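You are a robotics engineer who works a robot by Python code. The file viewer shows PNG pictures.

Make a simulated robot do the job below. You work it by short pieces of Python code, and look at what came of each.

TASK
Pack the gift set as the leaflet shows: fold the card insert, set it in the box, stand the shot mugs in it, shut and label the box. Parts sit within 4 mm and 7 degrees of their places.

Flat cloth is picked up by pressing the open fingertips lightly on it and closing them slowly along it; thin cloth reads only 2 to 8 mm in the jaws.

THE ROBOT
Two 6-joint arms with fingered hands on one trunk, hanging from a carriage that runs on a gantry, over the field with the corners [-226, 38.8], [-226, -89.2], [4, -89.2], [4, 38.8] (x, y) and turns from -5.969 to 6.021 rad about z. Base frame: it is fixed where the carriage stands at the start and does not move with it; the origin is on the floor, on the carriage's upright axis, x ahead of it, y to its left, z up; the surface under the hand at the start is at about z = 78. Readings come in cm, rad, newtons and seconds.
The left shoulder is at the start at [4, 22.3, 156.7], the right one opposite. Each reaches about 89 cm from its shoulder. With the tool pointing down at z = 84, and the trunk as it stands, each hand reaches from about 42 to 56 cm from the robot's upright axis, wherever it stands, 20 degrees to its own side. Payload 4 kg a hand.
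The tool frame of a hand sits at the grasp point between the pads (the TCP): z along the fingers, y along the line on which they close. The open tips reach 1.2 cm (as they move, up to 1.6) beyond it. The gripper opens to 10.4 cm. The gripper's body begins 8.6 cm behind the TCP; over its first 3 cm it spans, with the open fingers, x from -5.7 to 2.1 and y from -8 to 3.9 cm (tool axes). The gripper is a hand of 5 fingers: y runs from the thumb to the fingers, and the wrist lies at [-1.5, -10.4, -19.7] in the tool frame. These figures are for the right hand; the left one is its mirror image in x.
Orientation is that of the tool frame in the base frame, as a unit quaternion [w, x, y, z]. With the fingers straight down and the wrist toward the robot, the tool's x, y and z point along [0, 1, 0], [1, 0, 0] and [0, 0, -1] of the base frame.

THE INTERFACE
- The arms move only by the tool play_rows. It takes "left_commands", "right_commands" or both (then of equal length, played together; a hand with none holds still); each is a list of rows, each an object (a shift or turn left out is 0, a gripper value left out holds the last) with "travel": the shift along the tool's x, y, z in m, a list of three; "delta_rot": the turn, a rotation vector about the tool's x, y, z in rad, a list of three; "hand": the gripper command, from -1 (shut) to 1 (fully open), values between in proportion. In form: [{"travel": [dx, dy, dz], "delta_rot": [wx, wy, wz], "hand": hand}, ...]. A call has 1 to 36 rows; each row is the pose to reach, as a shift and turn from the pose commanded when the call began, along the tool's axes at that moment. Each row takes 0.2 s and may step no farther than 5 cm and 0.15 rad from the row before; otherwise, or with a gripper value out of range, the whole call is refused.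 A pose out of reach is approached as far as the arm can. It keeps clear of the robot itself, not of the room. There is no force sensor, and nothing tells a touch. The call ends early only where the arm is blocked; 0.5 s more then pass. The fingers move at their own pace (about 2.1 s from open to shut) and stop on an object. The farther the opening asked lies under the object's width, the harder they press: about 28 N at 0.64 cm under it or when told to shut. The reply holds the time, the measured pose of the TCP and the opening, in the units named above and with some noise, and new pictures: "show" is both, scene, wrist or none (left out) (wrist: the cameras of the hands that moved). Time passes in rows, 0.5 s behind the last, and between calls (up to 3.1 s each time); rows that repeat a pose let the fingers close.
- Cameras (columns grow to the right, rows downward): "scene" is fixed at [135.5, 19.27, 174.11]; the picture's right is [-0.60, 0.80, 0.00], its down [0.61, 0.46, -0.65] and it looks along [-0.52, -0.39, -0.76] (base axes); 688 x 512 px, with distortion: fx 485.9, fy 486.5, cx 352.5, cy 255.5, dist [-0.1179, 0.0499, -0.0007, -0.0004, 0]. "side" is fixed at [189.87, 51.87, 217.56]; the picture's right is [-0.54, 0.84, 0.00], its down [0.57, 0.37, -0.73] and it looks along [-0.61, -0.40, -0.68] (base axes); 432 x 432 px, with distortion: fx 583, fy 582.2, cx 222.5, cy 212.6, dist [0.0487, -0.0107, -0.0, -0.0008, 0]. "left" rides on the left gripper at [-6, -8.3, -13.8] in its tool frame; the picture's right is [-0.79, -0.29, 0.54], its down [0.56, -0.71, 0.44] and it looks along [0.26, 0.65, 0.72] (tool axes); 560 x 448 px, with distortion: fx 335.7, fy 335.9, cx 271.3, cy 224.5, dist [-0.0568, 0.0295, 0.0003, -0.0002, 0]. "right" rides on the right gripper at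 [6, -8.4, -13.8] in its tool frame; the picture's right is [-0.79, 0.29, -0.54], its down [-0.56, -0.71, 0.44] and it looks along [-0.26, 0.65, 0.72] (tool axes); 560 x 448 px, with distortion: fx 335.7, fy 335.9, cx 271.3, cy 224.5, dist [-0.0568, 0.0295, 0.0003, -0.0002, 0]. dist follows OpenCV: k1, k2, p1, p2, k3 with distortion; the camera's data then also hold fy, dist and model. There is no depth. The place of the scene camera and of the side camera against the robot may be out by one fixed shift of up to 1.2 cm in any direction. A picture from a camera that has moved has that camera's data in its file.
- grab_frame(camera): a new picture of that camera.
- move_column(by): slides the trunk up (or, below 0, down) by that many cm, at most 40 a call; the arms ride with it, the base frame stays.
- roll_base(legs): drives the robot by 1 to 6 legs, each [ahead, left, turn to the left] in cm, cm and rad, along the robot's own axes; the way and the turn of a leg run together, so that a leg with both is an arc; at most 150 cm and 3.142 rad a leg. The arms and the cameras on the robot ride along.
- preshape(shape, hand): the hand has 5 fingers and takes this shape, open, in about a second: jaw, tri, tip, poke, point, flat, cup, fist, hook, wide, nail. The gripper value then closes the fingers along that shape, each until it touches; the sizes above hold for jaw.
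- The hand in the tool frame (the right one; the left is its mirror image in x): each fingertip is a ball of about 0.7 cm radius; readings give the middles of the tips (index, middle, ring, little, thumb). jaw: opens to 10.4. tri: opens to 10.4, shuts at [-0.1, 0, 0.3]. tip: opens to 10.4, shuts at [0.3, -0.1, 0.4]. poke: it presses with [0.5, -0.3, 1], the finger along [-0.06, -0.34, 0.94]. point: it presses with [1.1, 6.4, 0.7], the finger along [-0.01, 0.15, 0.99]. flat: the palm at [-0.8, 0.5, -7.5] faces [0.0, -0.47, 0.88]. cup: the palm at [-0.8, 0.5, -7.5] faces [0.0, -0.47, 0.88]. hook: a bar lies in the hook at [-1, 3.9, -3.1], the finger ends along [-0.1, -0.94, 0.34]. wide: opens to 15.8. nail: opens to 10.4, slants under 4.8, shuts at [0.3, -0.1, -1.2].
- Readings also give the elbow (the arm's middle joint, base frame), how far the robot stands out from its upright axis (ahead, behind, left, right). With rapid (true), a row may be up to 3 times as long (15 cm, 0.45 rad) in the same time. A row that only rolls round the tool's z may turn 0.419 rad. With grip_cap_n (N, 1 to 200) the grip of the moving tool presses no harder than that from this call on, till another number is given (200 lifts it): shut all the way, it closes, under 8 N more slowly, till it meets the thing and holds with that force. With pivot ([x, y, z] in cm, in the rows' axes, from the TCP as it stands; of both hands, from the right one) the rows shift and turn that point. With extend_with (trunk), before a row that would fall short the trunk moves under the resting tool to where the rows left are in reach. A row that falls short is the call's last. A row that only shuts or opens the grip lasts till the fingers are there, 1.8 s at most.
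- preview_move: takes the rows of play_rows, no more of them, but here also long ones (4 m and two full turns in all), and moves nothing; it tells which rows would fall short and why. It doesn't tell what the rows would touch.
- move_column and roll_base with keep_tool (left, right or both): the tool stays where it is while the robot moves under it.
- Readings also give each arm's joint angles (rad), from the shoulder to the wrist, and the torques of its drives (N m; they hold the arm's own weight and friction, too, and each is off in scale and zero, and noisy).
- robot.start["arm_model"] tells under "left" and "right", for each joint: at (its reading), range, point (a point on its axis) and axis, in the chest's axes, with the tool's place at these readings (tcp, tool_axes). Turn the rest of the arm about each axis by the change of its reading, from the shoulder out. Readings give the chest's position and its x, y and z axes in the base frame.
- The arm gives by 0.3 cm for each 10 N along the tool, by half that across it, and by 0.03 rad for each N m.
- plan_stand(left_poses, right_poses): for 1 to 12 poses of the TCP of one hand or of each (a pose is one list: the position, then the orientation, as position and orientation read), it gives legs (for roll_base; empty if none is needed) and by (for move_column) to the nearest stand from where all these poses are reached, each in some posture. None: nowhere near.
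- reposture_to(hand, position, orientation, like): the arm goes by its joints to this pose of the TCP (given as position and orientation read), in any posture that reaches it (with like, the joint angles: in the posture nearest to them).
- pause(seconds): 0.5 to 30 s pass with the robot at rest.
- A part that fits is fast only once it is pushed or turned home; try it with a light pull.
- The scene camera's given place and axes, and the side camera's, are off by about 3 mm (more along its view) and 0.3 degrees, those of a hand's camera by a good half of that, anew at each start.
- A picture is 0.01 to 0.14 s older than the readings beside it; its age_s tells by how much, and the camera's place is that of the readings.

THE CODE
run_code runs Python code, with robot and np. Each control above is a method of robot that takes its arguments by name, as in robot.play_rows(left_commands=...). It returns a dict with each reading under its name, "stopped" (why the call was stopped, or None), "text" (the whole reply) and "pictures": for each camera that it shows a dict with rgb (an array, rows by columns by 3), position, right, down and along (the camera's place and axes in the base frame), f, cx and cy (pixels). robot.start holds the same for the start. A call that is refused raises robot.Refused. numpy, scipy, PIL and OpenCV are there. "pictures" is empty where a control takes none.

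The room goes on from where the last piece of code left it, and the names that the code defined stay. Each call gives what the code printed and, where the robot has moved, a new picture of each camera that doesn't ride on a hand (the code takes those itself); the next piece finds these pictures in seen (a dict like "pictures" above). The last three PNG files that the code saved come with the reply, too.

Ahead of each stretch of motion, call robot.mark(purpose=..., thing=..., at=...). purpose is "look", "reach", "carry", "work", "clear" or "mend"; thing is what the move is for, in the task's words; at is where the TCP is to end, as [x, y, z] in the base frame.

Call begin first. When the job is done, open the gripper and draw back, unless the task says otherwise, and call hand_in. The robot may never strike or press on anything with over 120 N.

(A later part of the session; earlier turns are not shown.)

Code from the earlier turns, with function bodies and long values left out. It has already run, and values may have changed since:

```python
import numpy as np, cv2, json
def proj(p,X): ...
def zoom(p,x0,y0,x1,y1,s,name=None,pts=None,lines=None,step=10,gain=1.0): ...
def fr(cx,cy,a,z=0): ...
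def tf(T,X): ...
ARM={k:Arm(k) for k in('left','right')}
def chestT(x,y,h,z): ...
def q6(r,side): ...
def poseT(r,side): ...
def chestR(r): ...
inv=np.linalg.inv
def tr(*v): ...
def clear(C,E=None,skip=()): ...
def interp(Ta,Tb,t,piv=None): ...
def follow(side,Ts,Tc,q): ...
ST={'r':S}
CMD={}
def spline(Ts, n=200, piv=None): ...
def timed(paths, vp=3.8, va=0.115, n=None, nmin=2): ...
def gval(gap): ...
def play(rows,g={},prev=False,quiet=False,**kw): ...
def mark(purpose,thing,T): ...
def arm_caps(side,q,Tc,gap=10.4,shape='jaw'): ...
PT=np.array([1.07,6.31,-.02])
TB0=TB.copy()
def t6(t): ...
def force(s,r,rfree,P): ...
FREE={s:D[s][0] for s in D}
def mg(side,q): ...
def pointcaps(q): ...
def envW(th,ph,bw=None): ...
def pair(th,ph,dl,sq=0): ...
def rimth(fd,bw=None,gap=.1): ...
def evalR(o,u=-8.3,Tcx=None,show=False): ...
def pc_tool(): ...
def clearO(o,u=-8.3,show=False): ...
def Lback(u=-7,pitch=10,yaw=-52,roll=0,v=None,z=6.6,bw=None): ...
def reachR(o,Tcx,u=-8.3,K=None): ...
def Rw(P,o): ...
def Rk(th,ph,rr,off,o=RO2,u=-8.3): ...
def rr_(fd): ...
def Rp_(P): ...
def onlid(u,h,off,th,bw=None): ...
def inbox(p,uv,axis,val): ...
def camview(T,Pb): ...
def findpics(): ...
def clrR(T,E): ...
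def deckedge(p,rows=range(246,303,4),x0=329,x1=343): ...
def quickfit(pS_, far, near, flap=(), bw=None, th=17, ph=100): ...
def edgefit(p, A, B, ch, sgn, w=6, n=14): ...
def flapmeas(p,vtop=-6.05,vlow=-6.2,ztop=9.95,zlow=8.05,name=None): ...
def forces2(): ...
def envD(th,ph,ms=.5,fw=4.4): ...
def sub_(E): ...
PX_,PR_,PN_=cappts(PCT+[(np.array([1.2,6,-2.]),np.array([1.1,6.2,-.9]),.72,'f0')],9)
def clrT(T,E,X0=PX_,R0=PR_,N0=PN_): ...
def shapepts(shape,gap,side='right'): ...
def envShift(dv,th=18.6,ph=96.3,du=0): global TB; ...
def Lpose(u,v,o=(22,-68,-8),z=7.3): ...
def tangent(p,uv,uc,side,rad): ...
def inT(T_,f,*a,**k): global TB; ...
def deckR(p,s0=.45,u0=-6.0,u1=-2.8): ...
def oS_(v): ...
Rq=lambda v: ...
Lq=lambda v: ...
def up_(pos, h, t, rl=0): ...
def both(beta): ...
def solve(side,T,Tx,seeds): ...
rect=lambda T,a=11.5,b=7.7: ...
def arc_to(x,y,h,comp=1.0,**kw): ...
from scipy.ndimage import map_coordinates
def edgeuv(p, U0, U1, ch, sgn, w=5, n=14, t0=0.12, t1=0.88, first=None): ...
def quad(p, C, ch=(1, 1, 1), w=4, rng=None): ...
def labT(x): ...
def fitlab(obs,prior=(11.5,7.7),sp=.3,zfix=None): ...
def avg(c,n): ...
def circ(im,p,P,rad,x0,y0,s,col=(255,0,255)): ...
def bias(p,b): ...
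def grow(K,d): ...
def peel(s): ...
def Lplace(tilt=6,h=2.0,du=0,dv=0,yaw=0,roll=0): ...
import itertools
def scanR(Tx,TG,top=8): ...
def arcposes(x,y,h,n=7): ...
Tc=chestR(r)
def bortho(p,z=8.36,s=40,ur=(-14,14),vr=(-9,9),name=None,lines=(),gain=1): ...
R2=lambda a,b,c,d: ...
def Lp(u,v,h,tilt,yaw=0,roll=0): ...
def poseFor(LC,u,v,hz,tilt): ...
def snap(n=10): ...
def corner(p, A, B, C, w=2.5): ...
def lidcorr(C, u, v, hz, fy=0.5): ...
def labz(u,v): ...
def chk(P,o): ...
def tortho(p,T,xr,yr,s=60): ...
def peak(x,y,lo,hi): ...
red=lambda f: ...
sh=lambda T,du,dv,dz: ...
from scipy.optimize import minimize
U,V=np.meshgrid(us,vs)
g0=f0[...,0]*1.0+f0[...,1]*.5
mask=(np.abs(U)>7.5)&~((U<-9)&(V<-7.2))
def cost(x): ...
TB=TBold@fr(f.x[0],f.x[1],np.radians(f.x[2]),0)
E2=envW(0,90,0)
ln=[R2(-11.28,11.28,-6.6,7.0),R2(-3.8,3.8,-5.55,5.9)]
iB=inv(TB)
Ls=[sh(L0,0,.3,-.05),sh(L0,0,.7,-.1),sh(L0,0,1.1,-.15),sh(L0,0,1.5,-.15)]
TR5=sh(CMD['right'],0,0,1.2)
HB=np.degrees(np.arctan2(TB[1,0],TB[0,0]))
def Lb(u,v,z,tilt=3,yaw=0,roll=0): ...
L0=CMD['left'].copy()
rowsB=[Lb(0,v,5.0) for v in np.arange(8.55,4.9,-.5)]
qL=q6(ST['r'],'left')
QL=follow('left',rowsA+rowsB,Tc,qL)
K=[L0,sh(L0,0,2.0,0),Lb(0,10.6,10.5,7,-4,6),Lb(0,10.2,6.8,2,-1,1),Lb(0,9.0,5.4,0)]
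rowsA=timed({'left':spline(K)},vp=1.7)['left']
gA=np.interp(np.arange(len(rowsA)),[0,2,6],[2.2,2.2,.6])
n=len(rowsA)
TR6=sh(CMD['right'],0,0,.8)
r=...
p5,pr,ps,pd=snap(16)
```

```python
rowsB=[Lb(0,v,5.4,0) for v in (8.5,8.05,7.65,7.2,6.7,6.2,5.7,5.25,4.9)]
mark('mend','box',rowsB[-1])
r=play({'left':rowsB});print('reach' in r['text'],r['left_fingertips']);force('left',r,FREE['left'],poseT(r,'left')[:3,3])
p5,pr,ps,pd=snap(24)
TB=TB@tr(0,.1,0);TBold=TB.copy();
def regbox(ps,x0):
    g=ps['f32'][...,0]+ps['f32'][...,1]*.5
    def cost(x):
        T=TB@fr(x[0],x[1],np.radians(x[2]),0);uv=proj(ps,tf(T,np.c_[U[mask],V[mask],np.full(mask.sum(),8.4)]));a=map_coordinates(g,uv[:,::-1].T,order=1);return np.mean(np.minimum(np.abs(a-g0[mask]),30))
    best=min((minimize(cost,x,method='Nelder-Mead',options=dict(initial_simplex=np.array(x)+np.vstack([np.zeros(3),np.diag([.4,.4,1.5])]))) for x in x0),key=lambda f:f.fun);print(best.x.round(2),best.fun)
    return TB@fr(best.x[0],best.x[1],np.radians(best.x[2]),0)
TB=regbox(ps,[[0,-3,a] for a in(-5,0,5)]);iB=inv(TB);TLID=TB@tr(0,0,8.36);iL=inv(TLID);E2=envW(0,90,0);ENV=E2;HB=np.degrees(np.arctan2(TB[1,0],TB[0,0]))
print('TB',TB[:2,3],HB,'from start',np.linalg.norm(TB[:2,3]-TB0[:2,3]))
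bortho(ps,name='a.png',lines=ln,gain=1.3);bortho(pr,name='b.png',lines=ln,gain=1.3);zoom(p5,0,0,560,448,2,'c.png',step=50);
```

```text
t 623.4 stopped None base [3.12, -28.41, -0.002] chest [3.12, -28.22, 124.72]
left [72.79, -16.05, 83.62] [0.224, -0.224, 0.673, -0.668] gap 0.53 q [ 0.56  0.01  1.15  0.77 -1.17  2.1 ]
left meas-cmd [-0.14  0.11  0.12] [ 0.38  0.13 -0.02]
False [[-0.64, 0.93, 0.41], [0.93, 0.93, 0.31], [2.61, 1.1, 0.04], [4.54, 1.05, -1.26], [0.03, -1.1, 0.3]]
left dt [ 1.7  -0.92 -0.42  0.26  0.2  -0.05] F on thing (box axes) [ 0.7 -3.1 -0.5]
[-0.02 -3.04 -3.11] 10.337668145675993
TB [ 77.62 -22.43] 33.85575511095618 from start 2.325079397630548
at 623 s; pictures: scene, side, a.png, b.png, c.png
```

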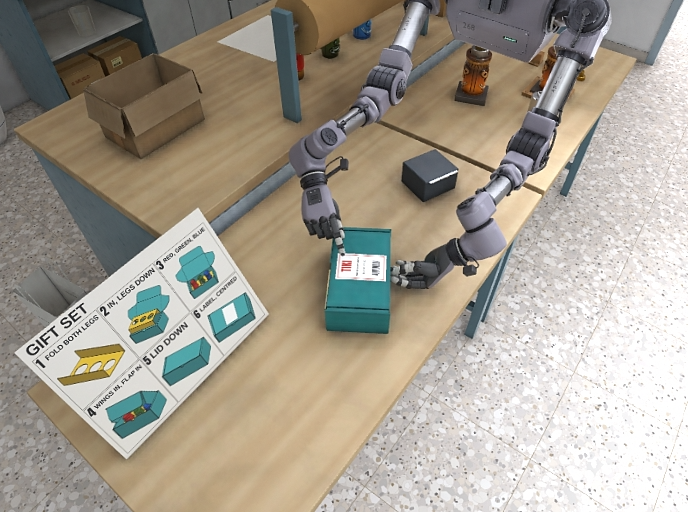

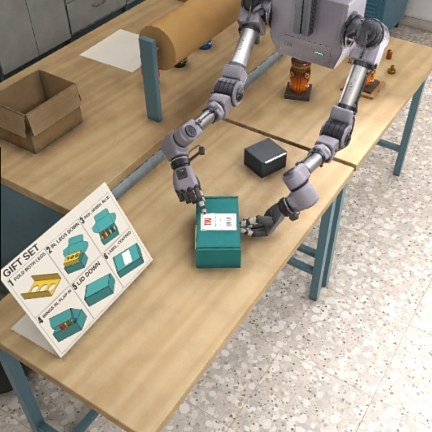

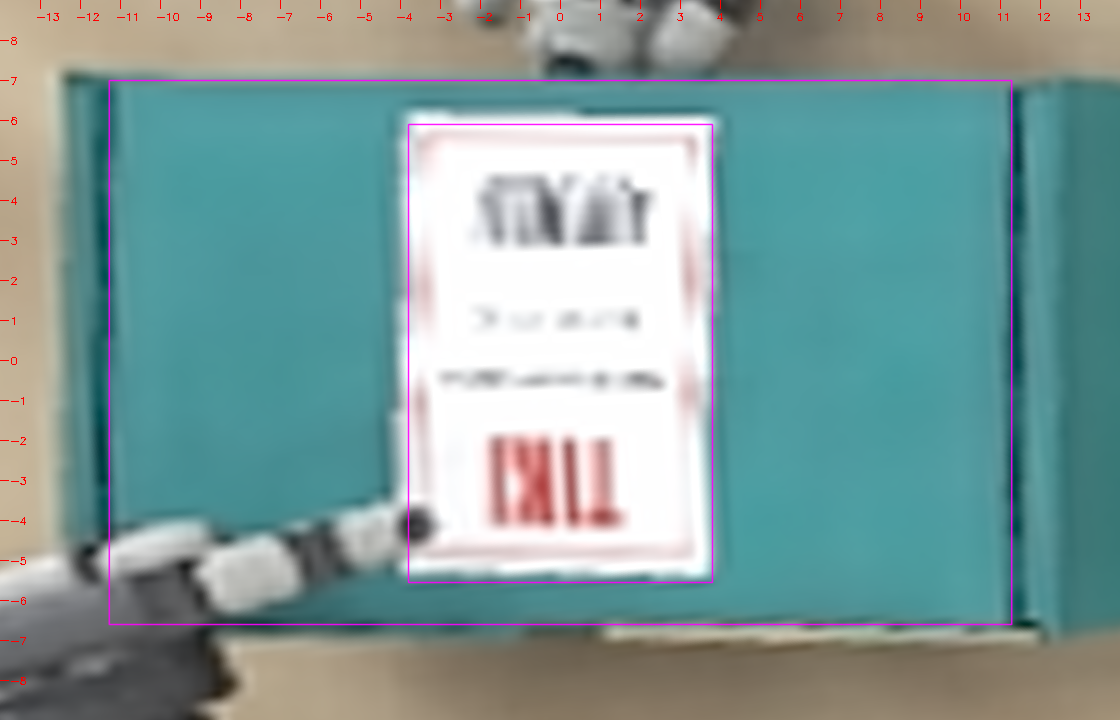

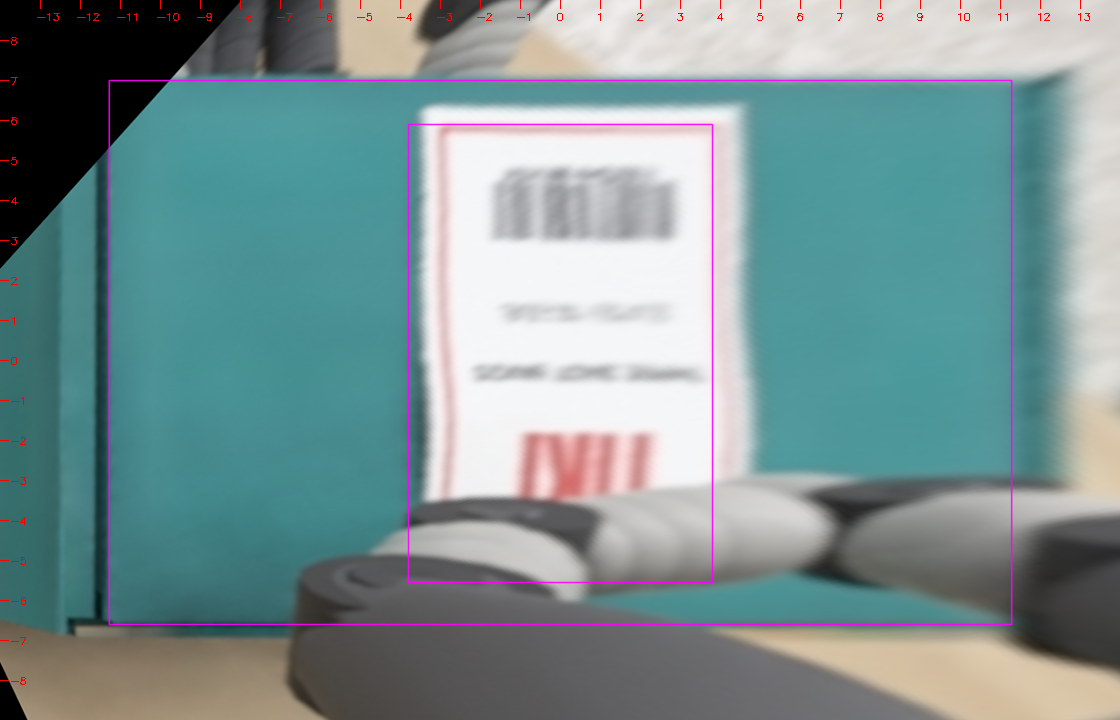

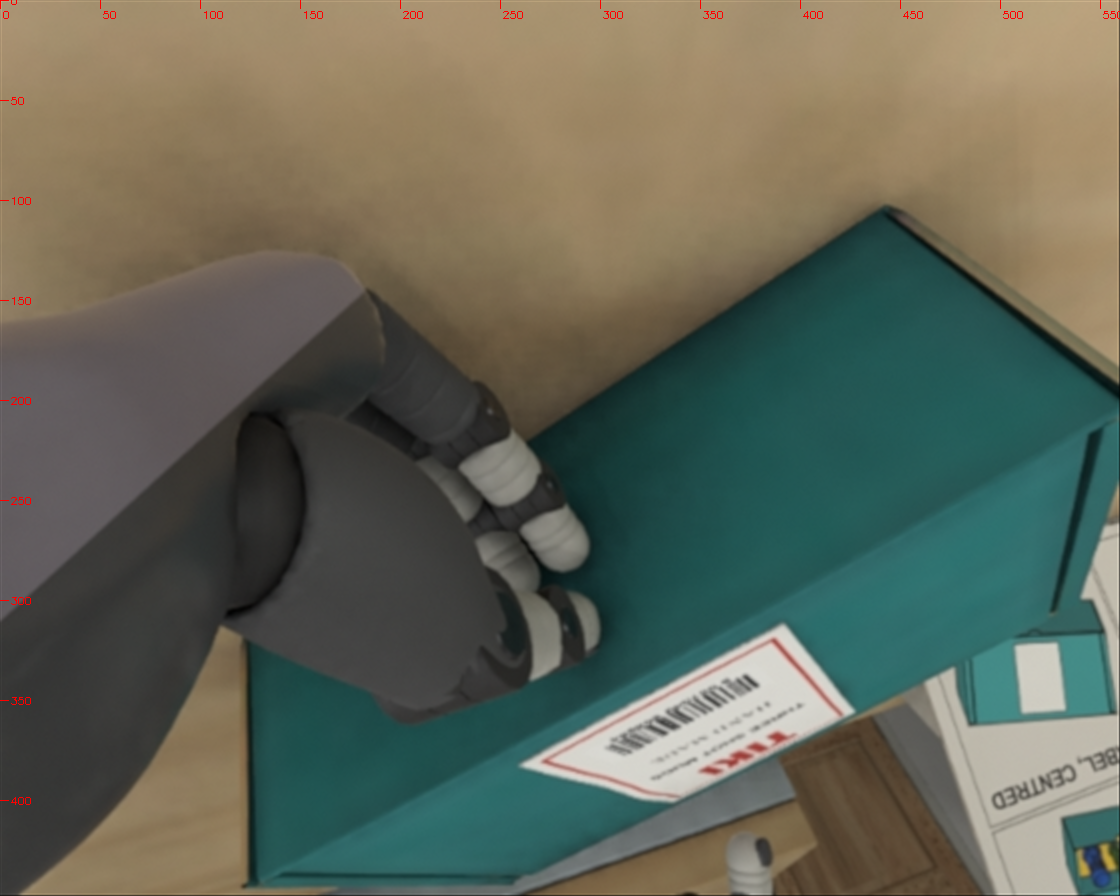

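```python
TG=[(-3,-4.5),(3,-4.5),(-3,5.3),(3,5.3)];res=[];qR=q6(ST['r'],'right')
ORI=[(o,clrT(Rw([3,5.3,9.0],o),E2,*[a[PN_!='f0'] for a in(PX_,PR_,PN_)])) for o in itertools.product((25,35,45,55),(5,12,20),(-15,0,12))]
ORI=[(o,c) for o,c in ORI if c[0]>.55];print(len(ORI))
for y,h in((-28.2,7),(-28.2,10),(-22,4),(-18,0),(-22,8),(-14,0)):
    Tx=chestT(3.6,y,np.radians(h),124.72)
    for o,c in ORI:
        q=qR.copy();ms=[];qs=[]
        for u,v in TG:
            q,e=ARM['right'].ik(inv(Tx)@Rw([u,v,9.0],o),q,it=30)
            if e>.05:break
            ms.append(mg('right',q));qs.append(q)
        else:res.append((round(min(ms),2),(y,h),o,c,np.round([a[1] for a in qs],2),np.round([a[2] for a in qs],2)))
for x in sorted(res,key=lambda x:-x[0])[:14]:print(x)
```

```text
28
(0.27, (-22, 8), (45, 12, 12), (0.68, 'fc', 'lid'), array([ 0.12,  0.06, -0.08, -0.11]), array([1.14, 0.64, 1.41, 1.08]))
(0.25, (-22, 8), (55, 12, 0), (1.14, 'fc', 'lid'), array([ 0.11,  0.05, -0.08, -0.12]), array([1.1 , 0.54, 1.39, 1.04]))
(0.21, (-14, 0), (55, 20, -15), (0.77, 'fc', 'lid'), array([ 0.1 ,  0.04, -0.08, -0.13]), array([1.05, 0.45, 1.4 , 1.1 ]))
(0.17, (-22, 8), (55, 20, -15), (0.77, 'fc', 'lid'), array([ 0.1 ,  0.04, -0.11, -0.14]), array([1.29, 0.93, 1.51, 1.22]))
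(0.09, (-14, 0), (35, 12, 12), (0.68, 'fc', 'lid'), array([ 0.06, -0.  , -0.12, -0.17]), array([1.09, 0.59, 1.41, 1.1 ]))
(0.09, (-14, 0), (45, 12, 0), (1.14, 'fc', 'lid'), array([ 0.05, -0.  , -0.13, -0.17]), array([1.05, 0.46, 1.39, 1.07]))
(0.06, (-22, 8), (35, 12, 12), (0.68, 'fc', 'lid'), array([ 0.06,  0.01, -0.15, -0.18]), array([1.3 , 0.95, 1.51, 1.22]))
(0.06, (-22, 8), (45, 12, 0), (1.14, 'fc', 'lid'), array([ 0.06,  0.  , -0.15, -0.18]), array([1.27, 0.9 , 1.49, 1.18]))
(0.05, (-14, 0), (55, 12, -15), (1.51, 'th', 'lid'), array([ 0.04, -0.01, -0.14, -0.18]), array([1.08, 0.58, 1.4 , 1.09]))
(0.04, (-28.2, 10), (45, 12, 12), (0.68, 'fc', 'lid'), array([ 0.03, -0.01, -0.17, -0.19]), array([1.17, 0.68, 1.38, 1.02]))
(0.04, (-28.2, 10), (55, 12, 0), (1.14, 'fc', 'lid'), array([ 0.03, -0.01, -0.18, -0.19]), array([1.13, 0.6 , 1.35, 0.98]))
(0.04, (-22, 8), (35, 5, 12), (1.43, 'fc', 'lid'), array([ 0.05, -0.01, -0.16, -0.19]), array([1.23, 0.81, 1.45, 1.13]))
(0.02, (-22, 8), (55, 12, -15), (1.51, 'th', 'lid'), array([ 0.05, -0.01, -0.17, -0.19]), array([1.3 , 0.93, 1.5 , 1.2 ]))
(0.01, (-28.2, 10), (45, 5, 12), (1.43, 'fc', 'lid'), array([ 0.01, -0.02, -0.19, -0.2 ]), array([1.08, 0.37, 1.3 , 0.91]))
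at 623 s; pictures: none, as the robot has not moved
```

```python
L0=CMD['left'].copy();K=[L0,sh(L0,0,1.8,1.2),sh(L0,-1.5,5,6),sh(L0,-4,8,12)]
rows=timed({'left':spline(K)},vp=2.6);n=len(rows['left']);gA=np.interp(np.arange(n),[0,1,n-1],[.6,1.4,10.4]);QL=follow('left',rows['left'],Tc,q6(ST['r'],'left'))
print([(clear(arm_caps('left',q,Tc,g_,'jaw'),E2)[0]) for q,g_ in zip(QL,gA)],QL[-1].round(2))
TRh=CMD['right'].copy()
for T in arcposes(3.3,-21,9):
    s=solve('right',TRh,T,[qR]);print(T[:2,3].round(1),s and (round(s[0],2),s[1].round(2)),clear(arm_caps('left',QL[-1],T,10.4,'jaw'),E2)[0])
```

```text
[(0.4, 'f1', 'back'), (1.9, 'f1', 'back'), (3.3, 'f1', 'back'), (4.5, 'f1', 'back'), (5.7, 'f1', 'back'), (7.0, 'f1', 'back'), (8.0, 'f1', 'back'), (8.2, 'f1', 'back')] [ 0.37  0.15  1.8   0.83 -1.49  2.45]
[  3.1 -28.2] (0.21, array([ 0.85, -0.13,  0.83,  0.77, -1.03, -0.77])) (8.3, 'f1', 'back')
[  3.2 -27. ] (0.32, array([ 0.8 , -0.09,  0.91,  0.79, -1.06, -0.74])) (10.5, 'elbow', 'table')
[  3.3 -25.8] (0.37, array([ 0.77, -0.04,  0.98,  0.81, -1.08, -0.72])) (10.5, 'elbow', 'table')
[  3.4 -24.6] (0.42, array([ 0.74,  0.02,  1.04,  0.84, -1.1 , -0.7 ])) (10.5, 'elbow', 'table')
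[  3.4 -23.4] (0.47, array([ 0.7 ,  0.07,  1.09,  0.87, -1.11, -0.68])) (10.6, 'elbow', 'table')
[  3.4 -22.2] (0.53, array([ 0.68,  0.13,  1.13,  0.91, -1.12, -0.67])) (10.7, 'f2', 'table')
[  3.3 -21. ] (0.59, array([ 0.65,  0.19,  1.17,  0.96, -1.12, -0.65])) (10.9, 'f2', 'table')
at 623 s; pictures: none, as the robot has not moved
```

```python
mark('clear','box',rows['left'][-1])
r=play(rows,g={'left':[gval(a) for a in gA]},grip_cap_n=200);print('reach' in r['text'])
mark('reach','label',CMD['right'])
r=arc_to(3.3,-21,9,comp=1.0,keep_tool='right');Tc=chestR(r);print(tf(iB@poseT(r,'right'),PT).round(2),r['text'][:200])
p5,pr,ps,pd=snap(16);bortho(ps,name='a.png',lines=ln,gain=1.3);zoom(pr,0,0,340,340,3,'b.png',step=20);
```

```text
t 625.5 stopped None base [3.12, -28.41, -0.002] chest [3.12, -28.24, 124.72]
left [65.05, -11.53, 95.61] [0.225, -0.223, 0.671, -0.671] gap 4.4 q [ 0.37  0.15  1.81  0.84 -1.49  2.45]
left meas-cmd [-0.1   0.21  0.11] [ 0.05 -0.15 -0.04]
False
t 627.7 stopped None base [3.34, -20.72, 0.157] chest [3.33, -20.67, 124.76]
left [61.59, 5.61, 95.69] [0.278, -0.277, 0.651, -0.65] gap 9.75 q [ 0.37  0.15  1.81  0.84 -1.49  2.45]
right [74.74, -31.22, 86.58] [-0.04, 0.395, 0.89, 0.222] gap 9.63 q [ 0.64  0.18  1.19  0.95 -1.13 -0.64]
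[-1.64 -4.13 11.06] time: 627.7
left_position: [61.59, 5.61, 95.69]
left_orientation: [0.278, -0.277, 0.651, -0.65]
left_finger_gap: 9.75
left_shape: jaw
left_fingertips: [[-1.15, 5.72, 0.35], [1.06, 5.86, 0.37], [3.14,
at 639 s; pictures: scene, side, a.png, b.png
```

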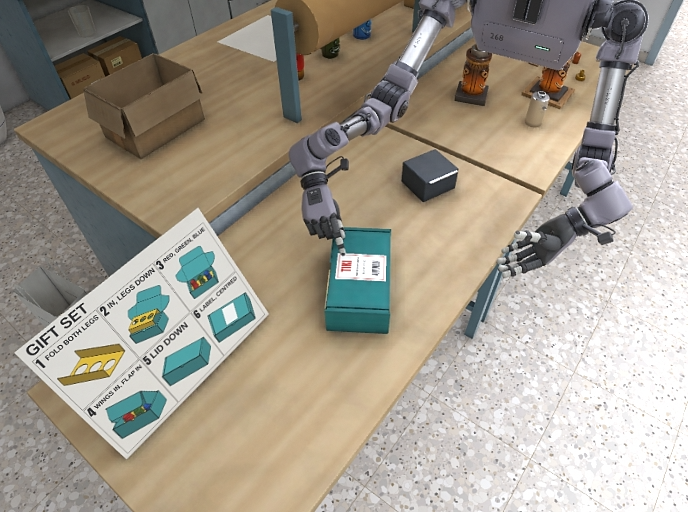

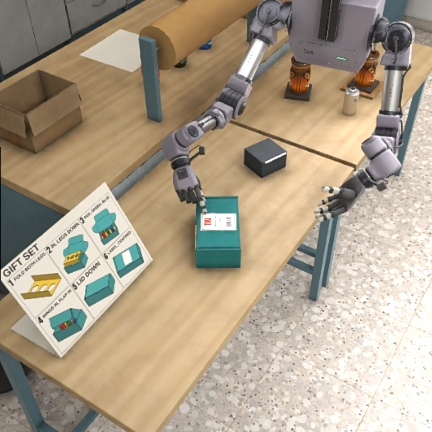

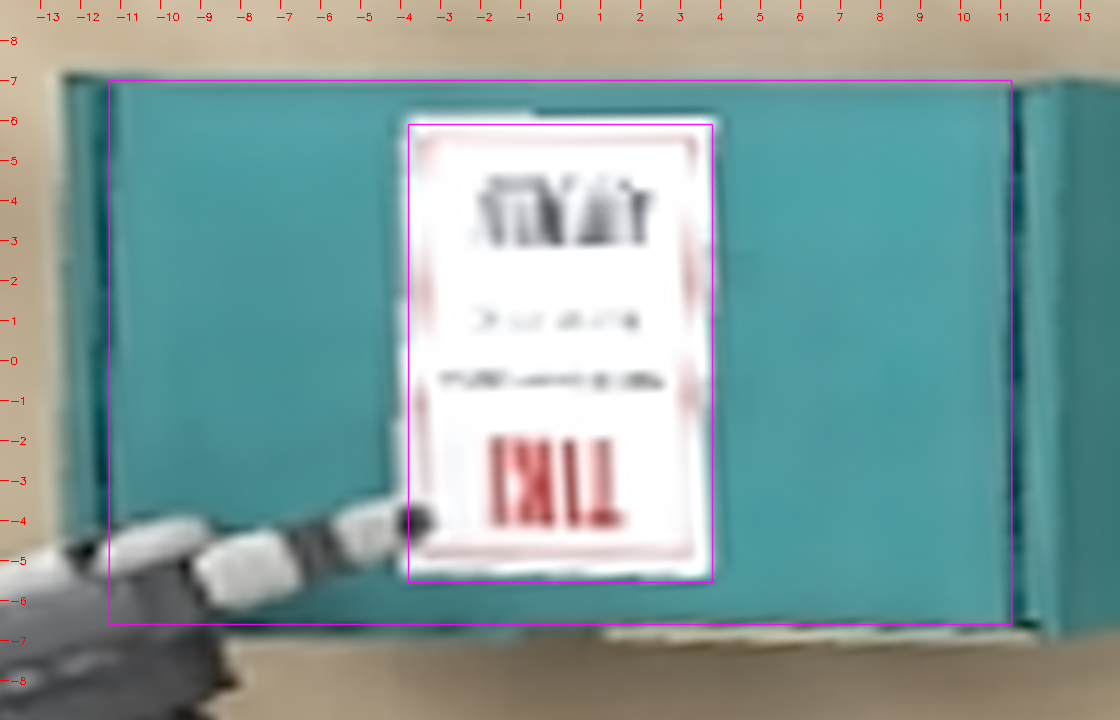

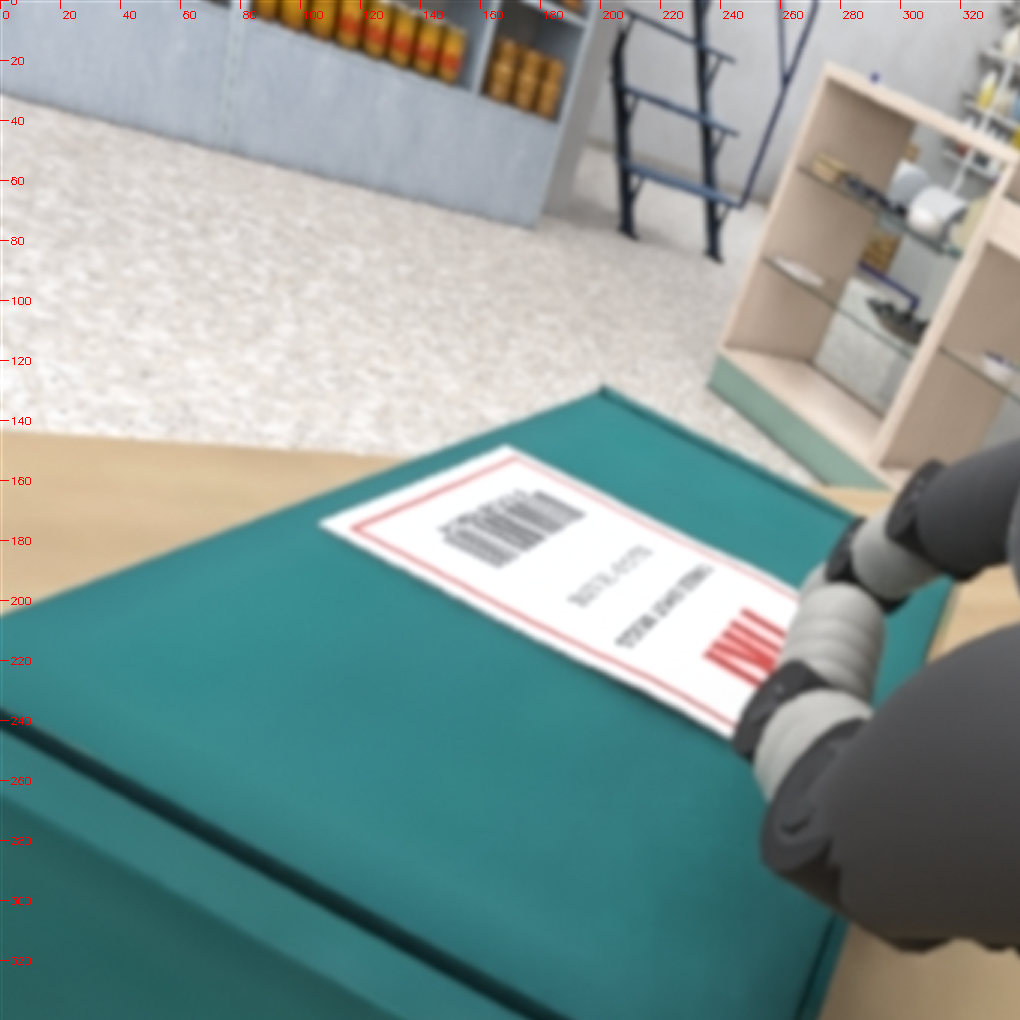

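```python
OS=(52,13,3);r=ST['r'];qR=q6(r,'right');FREE['right']=(qR,r['right_joint torques'])
K=[CMD['right'],Rw([-.3,-2.9,10.3],OS),Rw([0,-2.7,9.5],OS)];rows=timed({'right':spline(K,piv=PT)},vp=1.5,va=.06);rows['right']+=[Rw([0,-2.7,z],OS) for z in(9.2,8.92)]
QR=follow('right',rows['right']+[Rw([u,v,8.9],OS) for u,v in((0,5.3),(3,5.3),(3,-4.6),(-3,-4.6),(-3,5.3))],Tc,qR);print(len(rows['right']),QR[-6:].round(2))
mark('work','label',rows['right'][-1]);r=play(rows);print('reach' in r['text'])
def fR():
    r=ST['r'];t=tf(poseT(r,'right'),np.array(r['right_fingertips'][0]));print('tip',tf(iB,t).round(2),r['right_fingertips'][0]);return force('right',r,FREE['right'],t)
fR();pr=avg('right',4);ps=avg('scene',12);bortho(ps,name='a.png',lines=ln,gain=1.3);zoom(pr,0,60,400,400,2.8,'b.png',step=20,lines=[tf(TB,np.c_[ln[0],[8.36]*5])]);
```

```text
10 [[ 0.77  0.1   1.02  0.73 -1.21 -0.83]
 [ 0.63 -0.05  1.27  0.56 -1.25 -0.71]
 [ 0.72 -0.07  1.09  0.56 -1.18 -0.74]
 [ 0.99  0.1   0.62  0.78 -1.08 -0.98]
 [ 0.71  0.16  1.13  0.79 -1.25 -0.82]
 [ 0.54 -0.02  1.42  0.58 -1.31 -0.68]]
t 641.9 stopped None base [3.35, -20.74, 0.157] chest [3.27, -20.84, 124.7]
right [76.27, -30.44, 85.65] [0.013, 0.327, 0.938, 0.116] gap 9.63 q [ 0.77  0.1   1.01  0.73 -1.21 -0.83]
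right meas-cmd [ 0.14 -0.31  0.12] [ 0.03 -0.09 -0.1 ]
False
tip [-0.04 -3.05  8.99] [1.06, 6.31, 0.04]
right dt [-1.37 -0.23  0.27  0.08  0.12  0.17] F on thing (box axes) [ 1.5  0.2 -0.9]
at 646 s; pictures: scene, side, a.png, b.png
```

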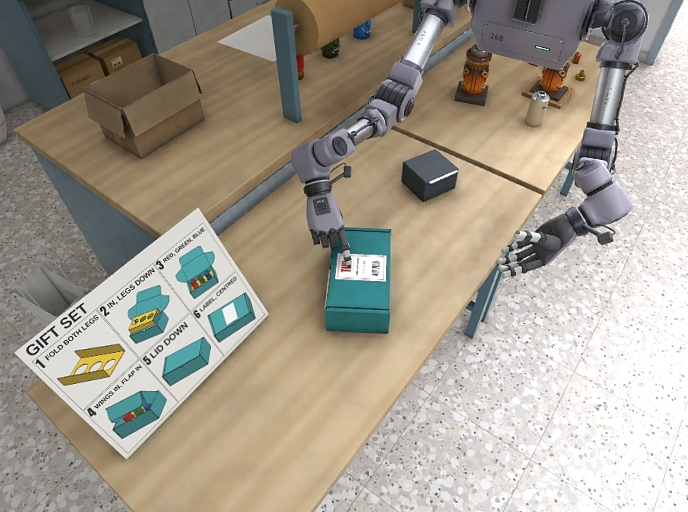

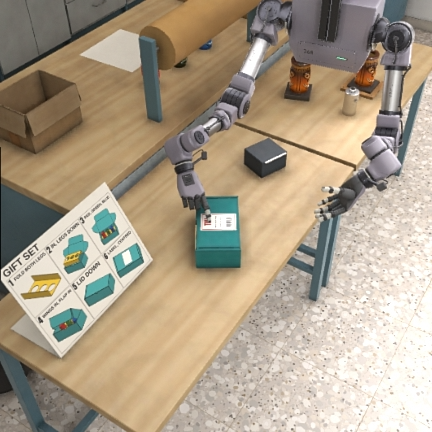

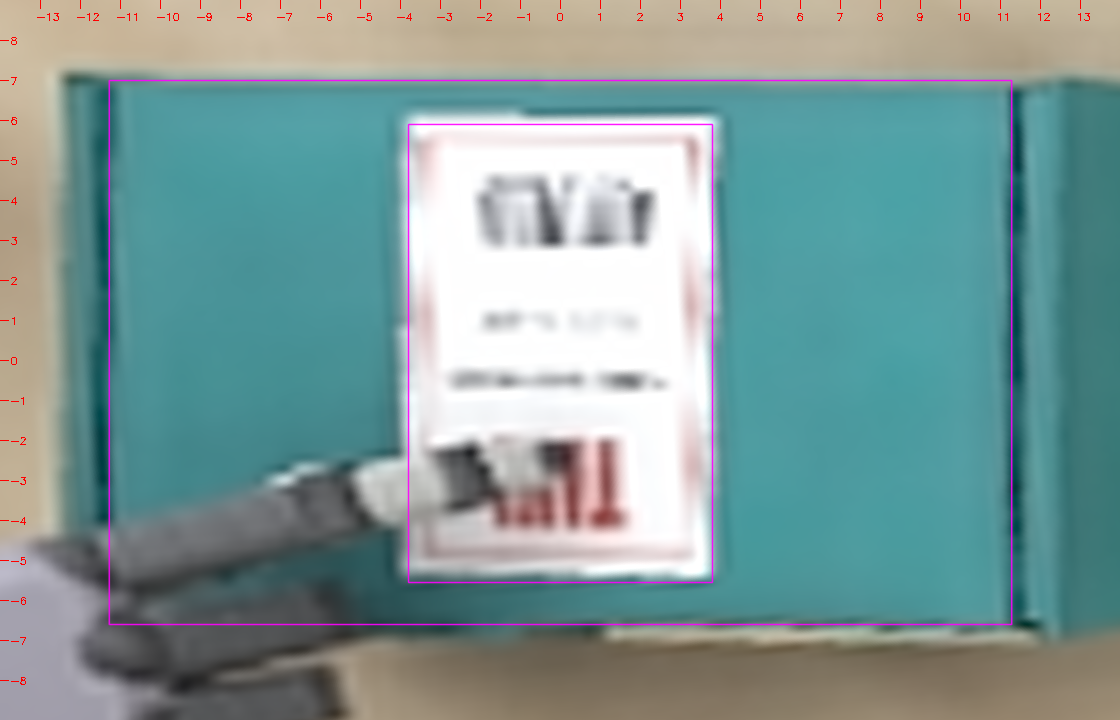

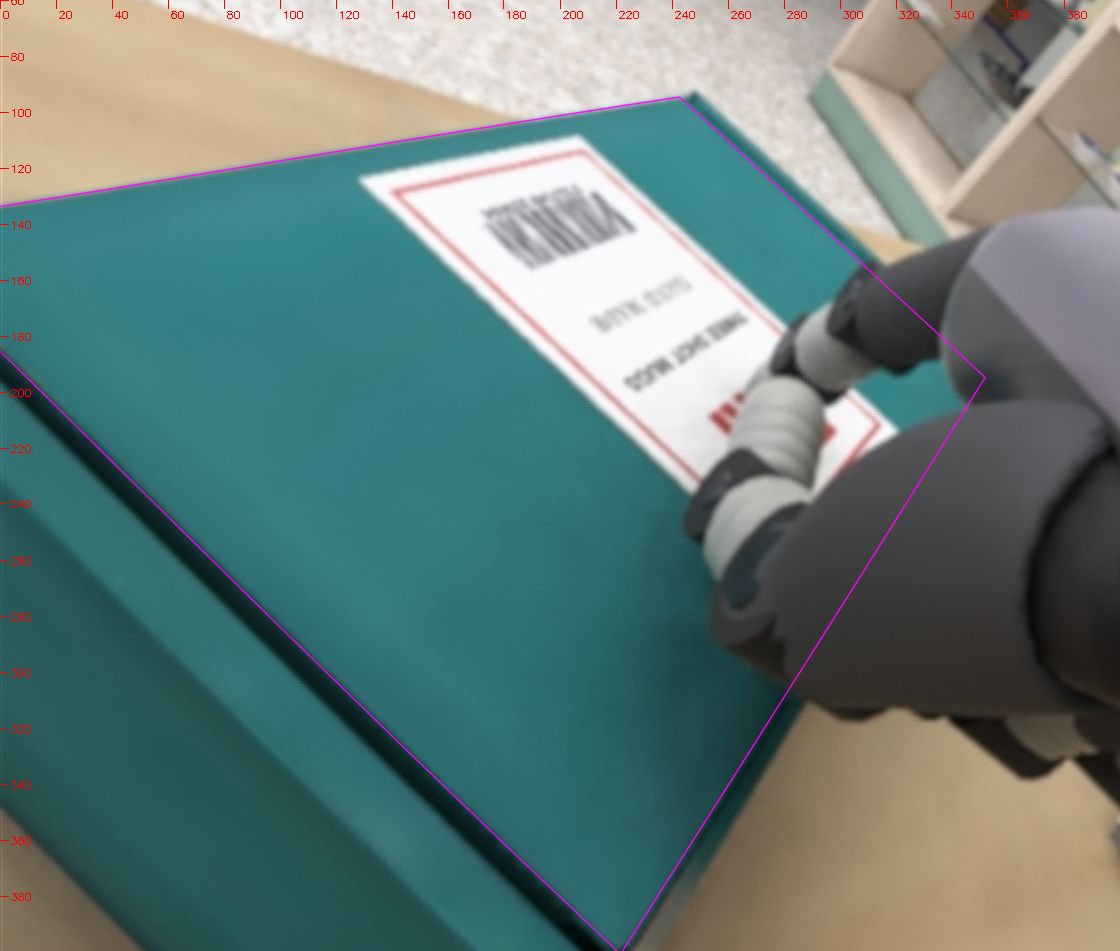

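```python
def dab(a,b,zb,z0=9.0,h=.85):
    a,b=np.array(a,float),np.array(b,float);d=np.linalg.norm(b-a);ts=[.5] if d<4.8 else [.33,.67]
    return [Rw([*(a+(b-a)*.04),z0+.55],OS)]+[Rw([*(a+(b-a)*t),9+h],OS) for t in ts]+[Rw([*(a+(b-a)*.97),9.5],OS),Rw([*b,zb+.1],OS),Rw([*b,zb],OS)]
rows={'right':dab((0,-2.7),(0,.7),8.78)};mark('work','label',rows['right'][-1]);r=play(rows);print('reach' in r['text']);fR()
def lidline(pr,name):
    L=[tf(TB,np.c_[ln[0],[8.36]*5])];return zoom(pr,0,60,400,440,2.6,name,step=20,lines=L)
pr=avg('right',2);lidline(pr,'b.png');
```

```text
t 648.2 stopped None base [3.35, -20.74, 0.157] chest [3.27, -20.84, 124.7]
right [74.28, -27.46, 85.56] [0.013, 0.327, 0.938, 0.117] gap 9.63 q [ 0.7   0.04  1.14  0.67 -1.23 -0.77]
right meas-cmd [ 0.05 -0.15  0.17] [ 0.14 -0.13 -0.1 ]
False
tip [-0.03  0.53  8.91] [1.06, 6.31, 0.04]
right dt [-1.85 -0.   -0.13  0.21  0.09  0.08] F on thing (box axes) [ 1.9  0.8 -1.4]
at 649 s; pictures: scene, side, b.png
```

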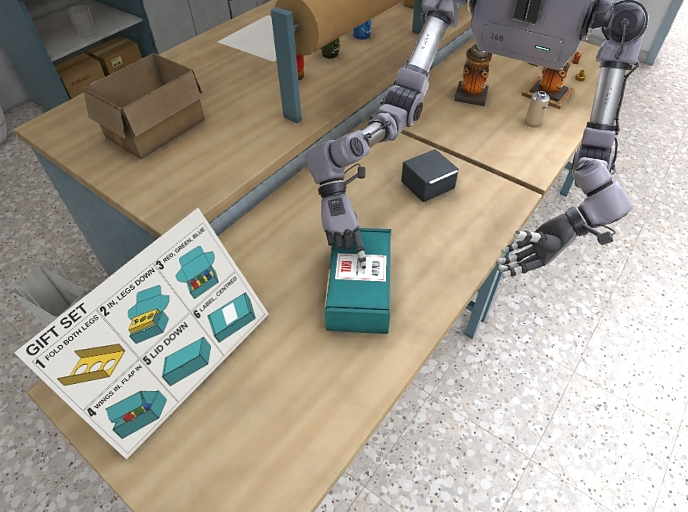

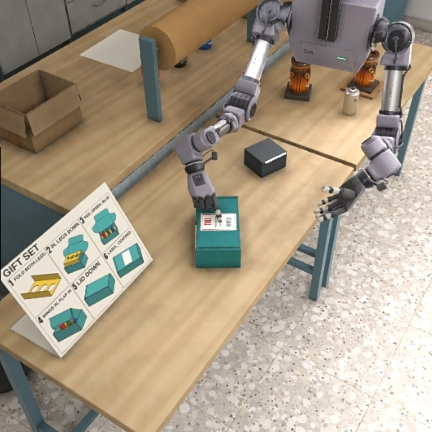

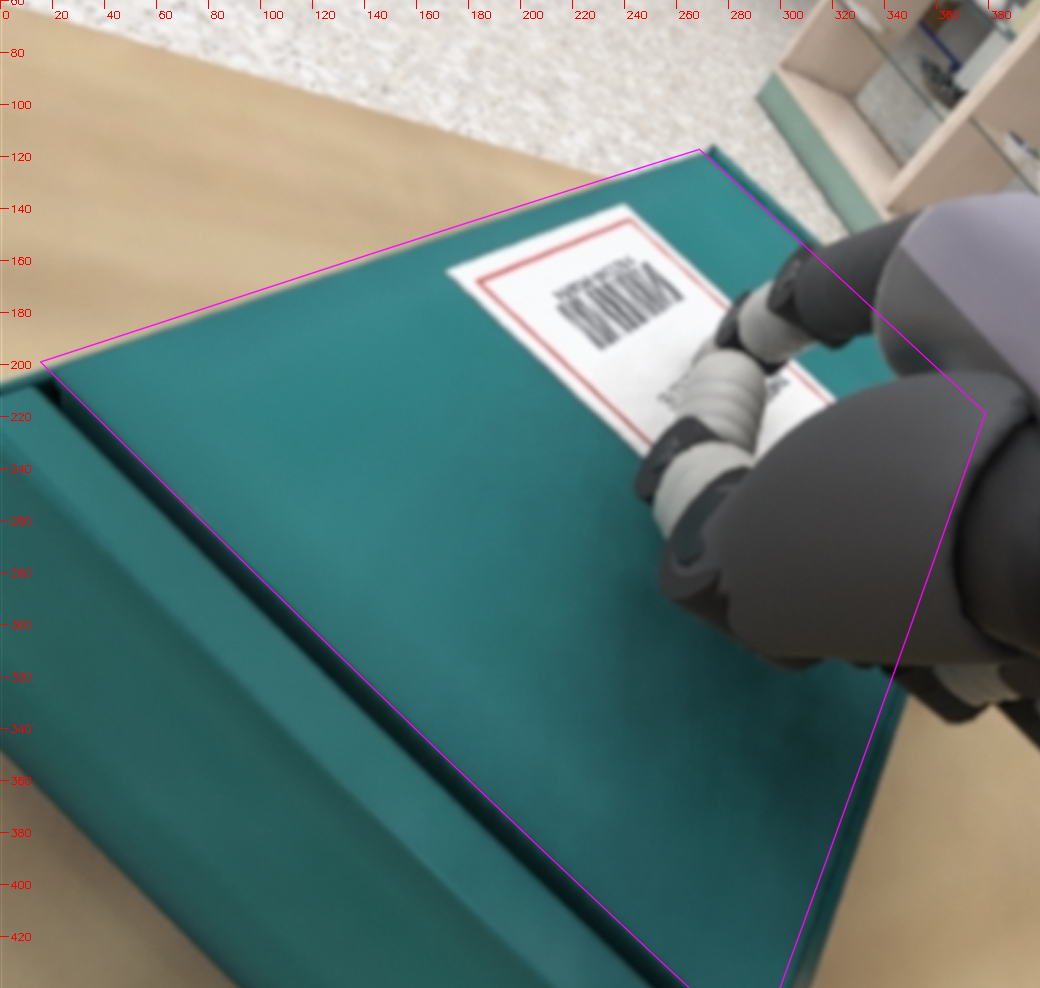

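```python
rows={'right':dab((0,.7),(0,4.4),8.65)};mark('work','label',rows['right'][-1]);r=play(rows);print('reach' in r['text']);fR()
pr=avg('right',2);lidline(pr,'b.png');ps=avg('scene',6);bortho(ps,name='a.png',lines=ln,gain=1.3);
```

```text
t 650.6 stopped None base [3.35, -20.74, 0.157] chest [3.28, -20.85, 124.71]
right [72.19, -24.49, 85.35] [0.013, 0.327, 0.937, 0.118] gap 0.0 q [ 0.64 -0.03  1.25  0.59 -1.24 -0.72]
right meas-cmd [ 0.02 -0.26  0.09] [ 0.26 -0.17 -0.14]
False
tip [-0.16  4.29  8.8 ] [1.21, 6.32, -0.03]
right dt [-2.57  0.05 -0.3   0.11  0.01  0.07] F on thing (box axes) [ 1.9  0.7 -2.1]
at 654 s; pictures: scene, side, b.png, a.png
```

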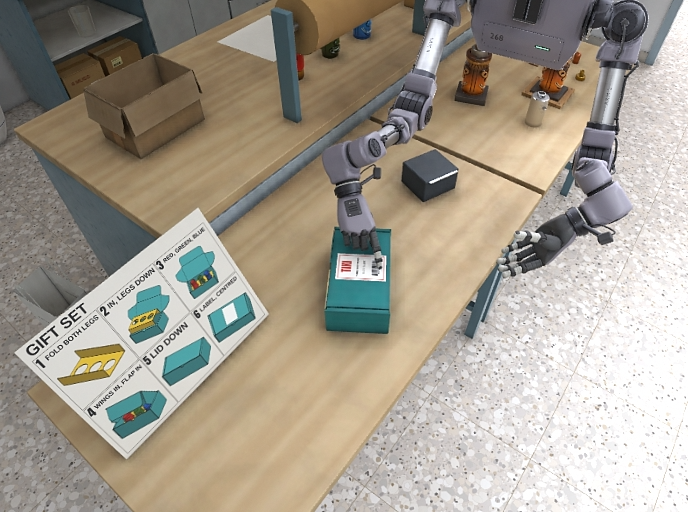

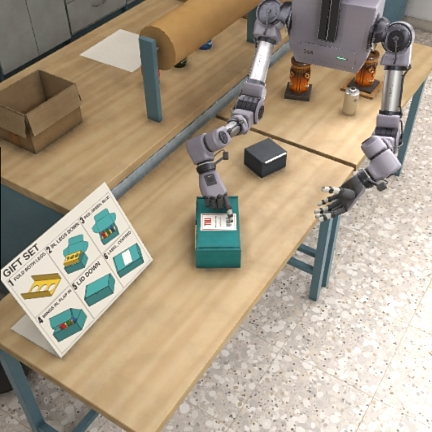

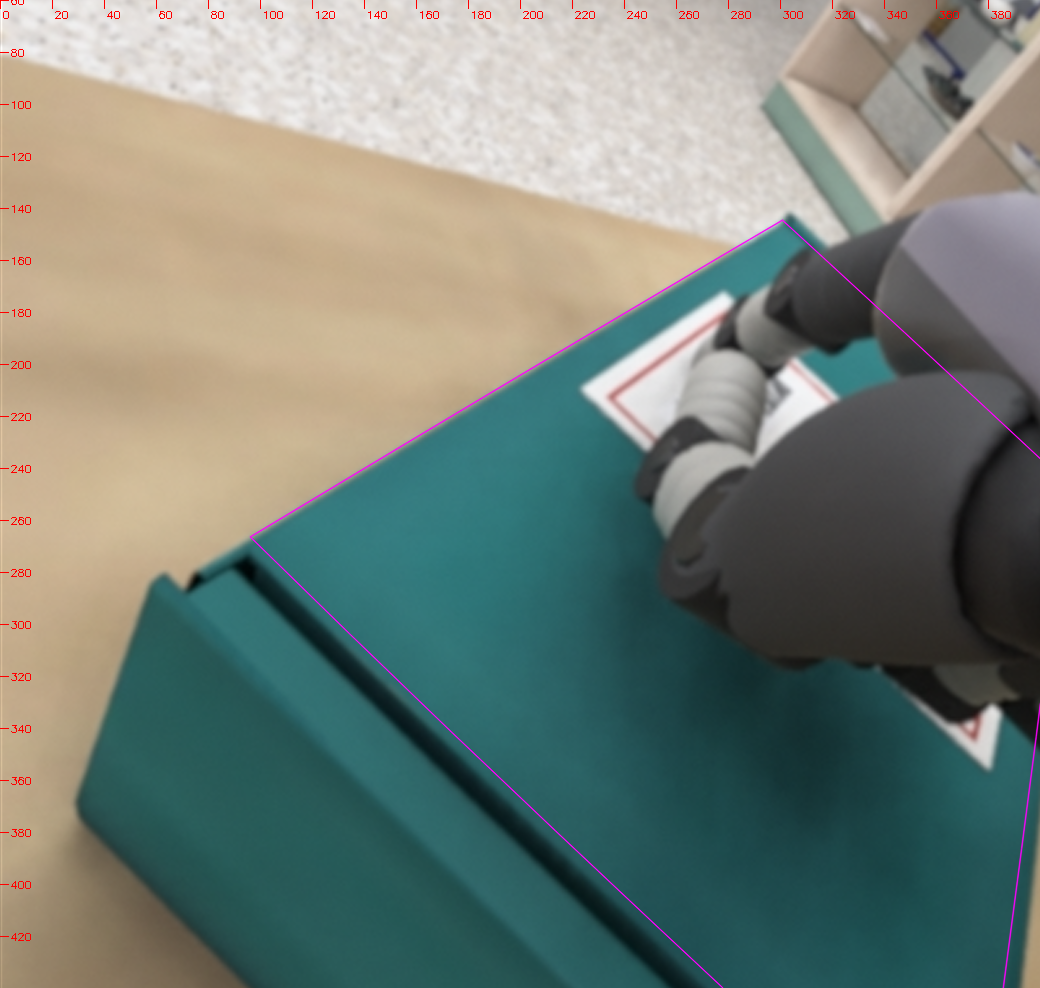

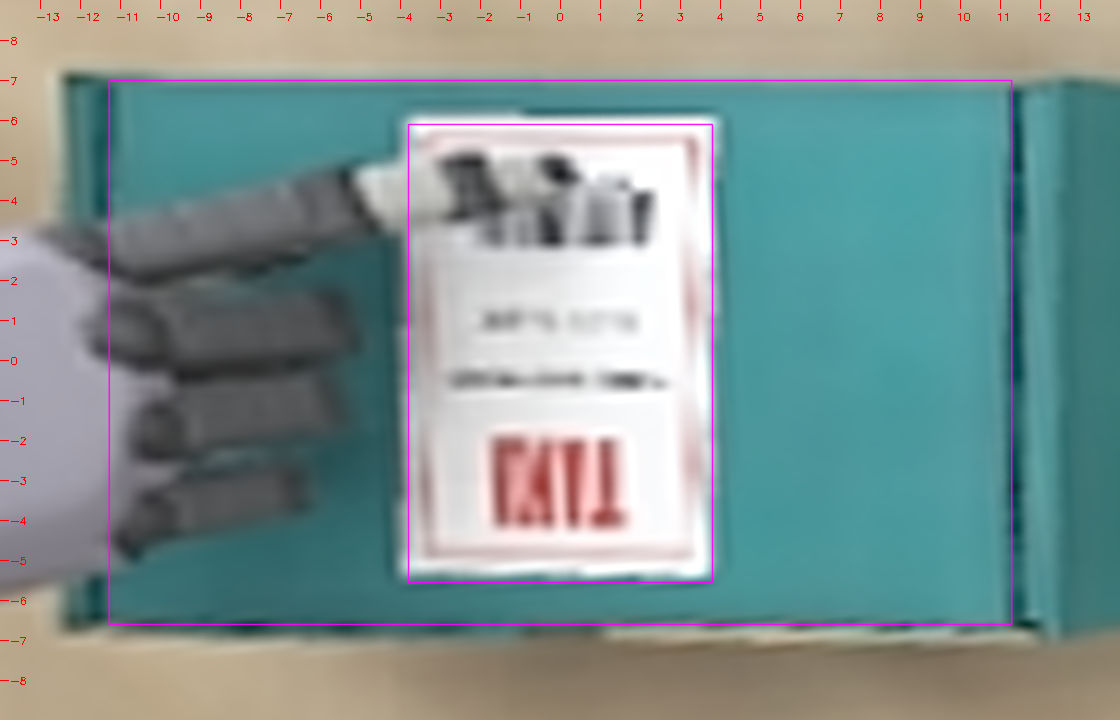

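```python
rows={'right':dab((0,4.4),(2.7,4.9),8.3,z0=8.85)};mark('work','label',rows['right'][-1]);r=play(rows);print('reach' in r['text']);fR()
print(clrT(poseT(r,'right'),E2,*[a[PN_!='f0'] for a in(PX_,PR_,PN_)]))
pr=avg('right',2);lidline(pr,'b.png');ps=avg('scene',4);bortho(ps,name='a.png',lines=ln,gain=1.3);
```

```text
t 655.3 stopped None base [3.34, -20.74, 0.155] chest [3.27, -20.88, 124.72]
right [74.24, -22.55, 85.37] [0.013, 0.327, 0.937, 0.12] gap 0.0 q [ 0.72 -0.06  1.1   0.58 -1.18 -0.75]
right meas-cmd [ 0.1  -0.24  0.46] [ 0.48 -0.24 -0.14]
False
tip [2.61 4.76 8.84] [1.21, 6.32, -0.03]
right dt [-3.78 -0.04 -1.71 -0.19 -0.04  0.04] F on thing (box axes) [ 4.3  0.5 -5.6]
(0.68, 'fc', 'lid')
at 658 s; pictures: scene, side, b.png, a.png
```

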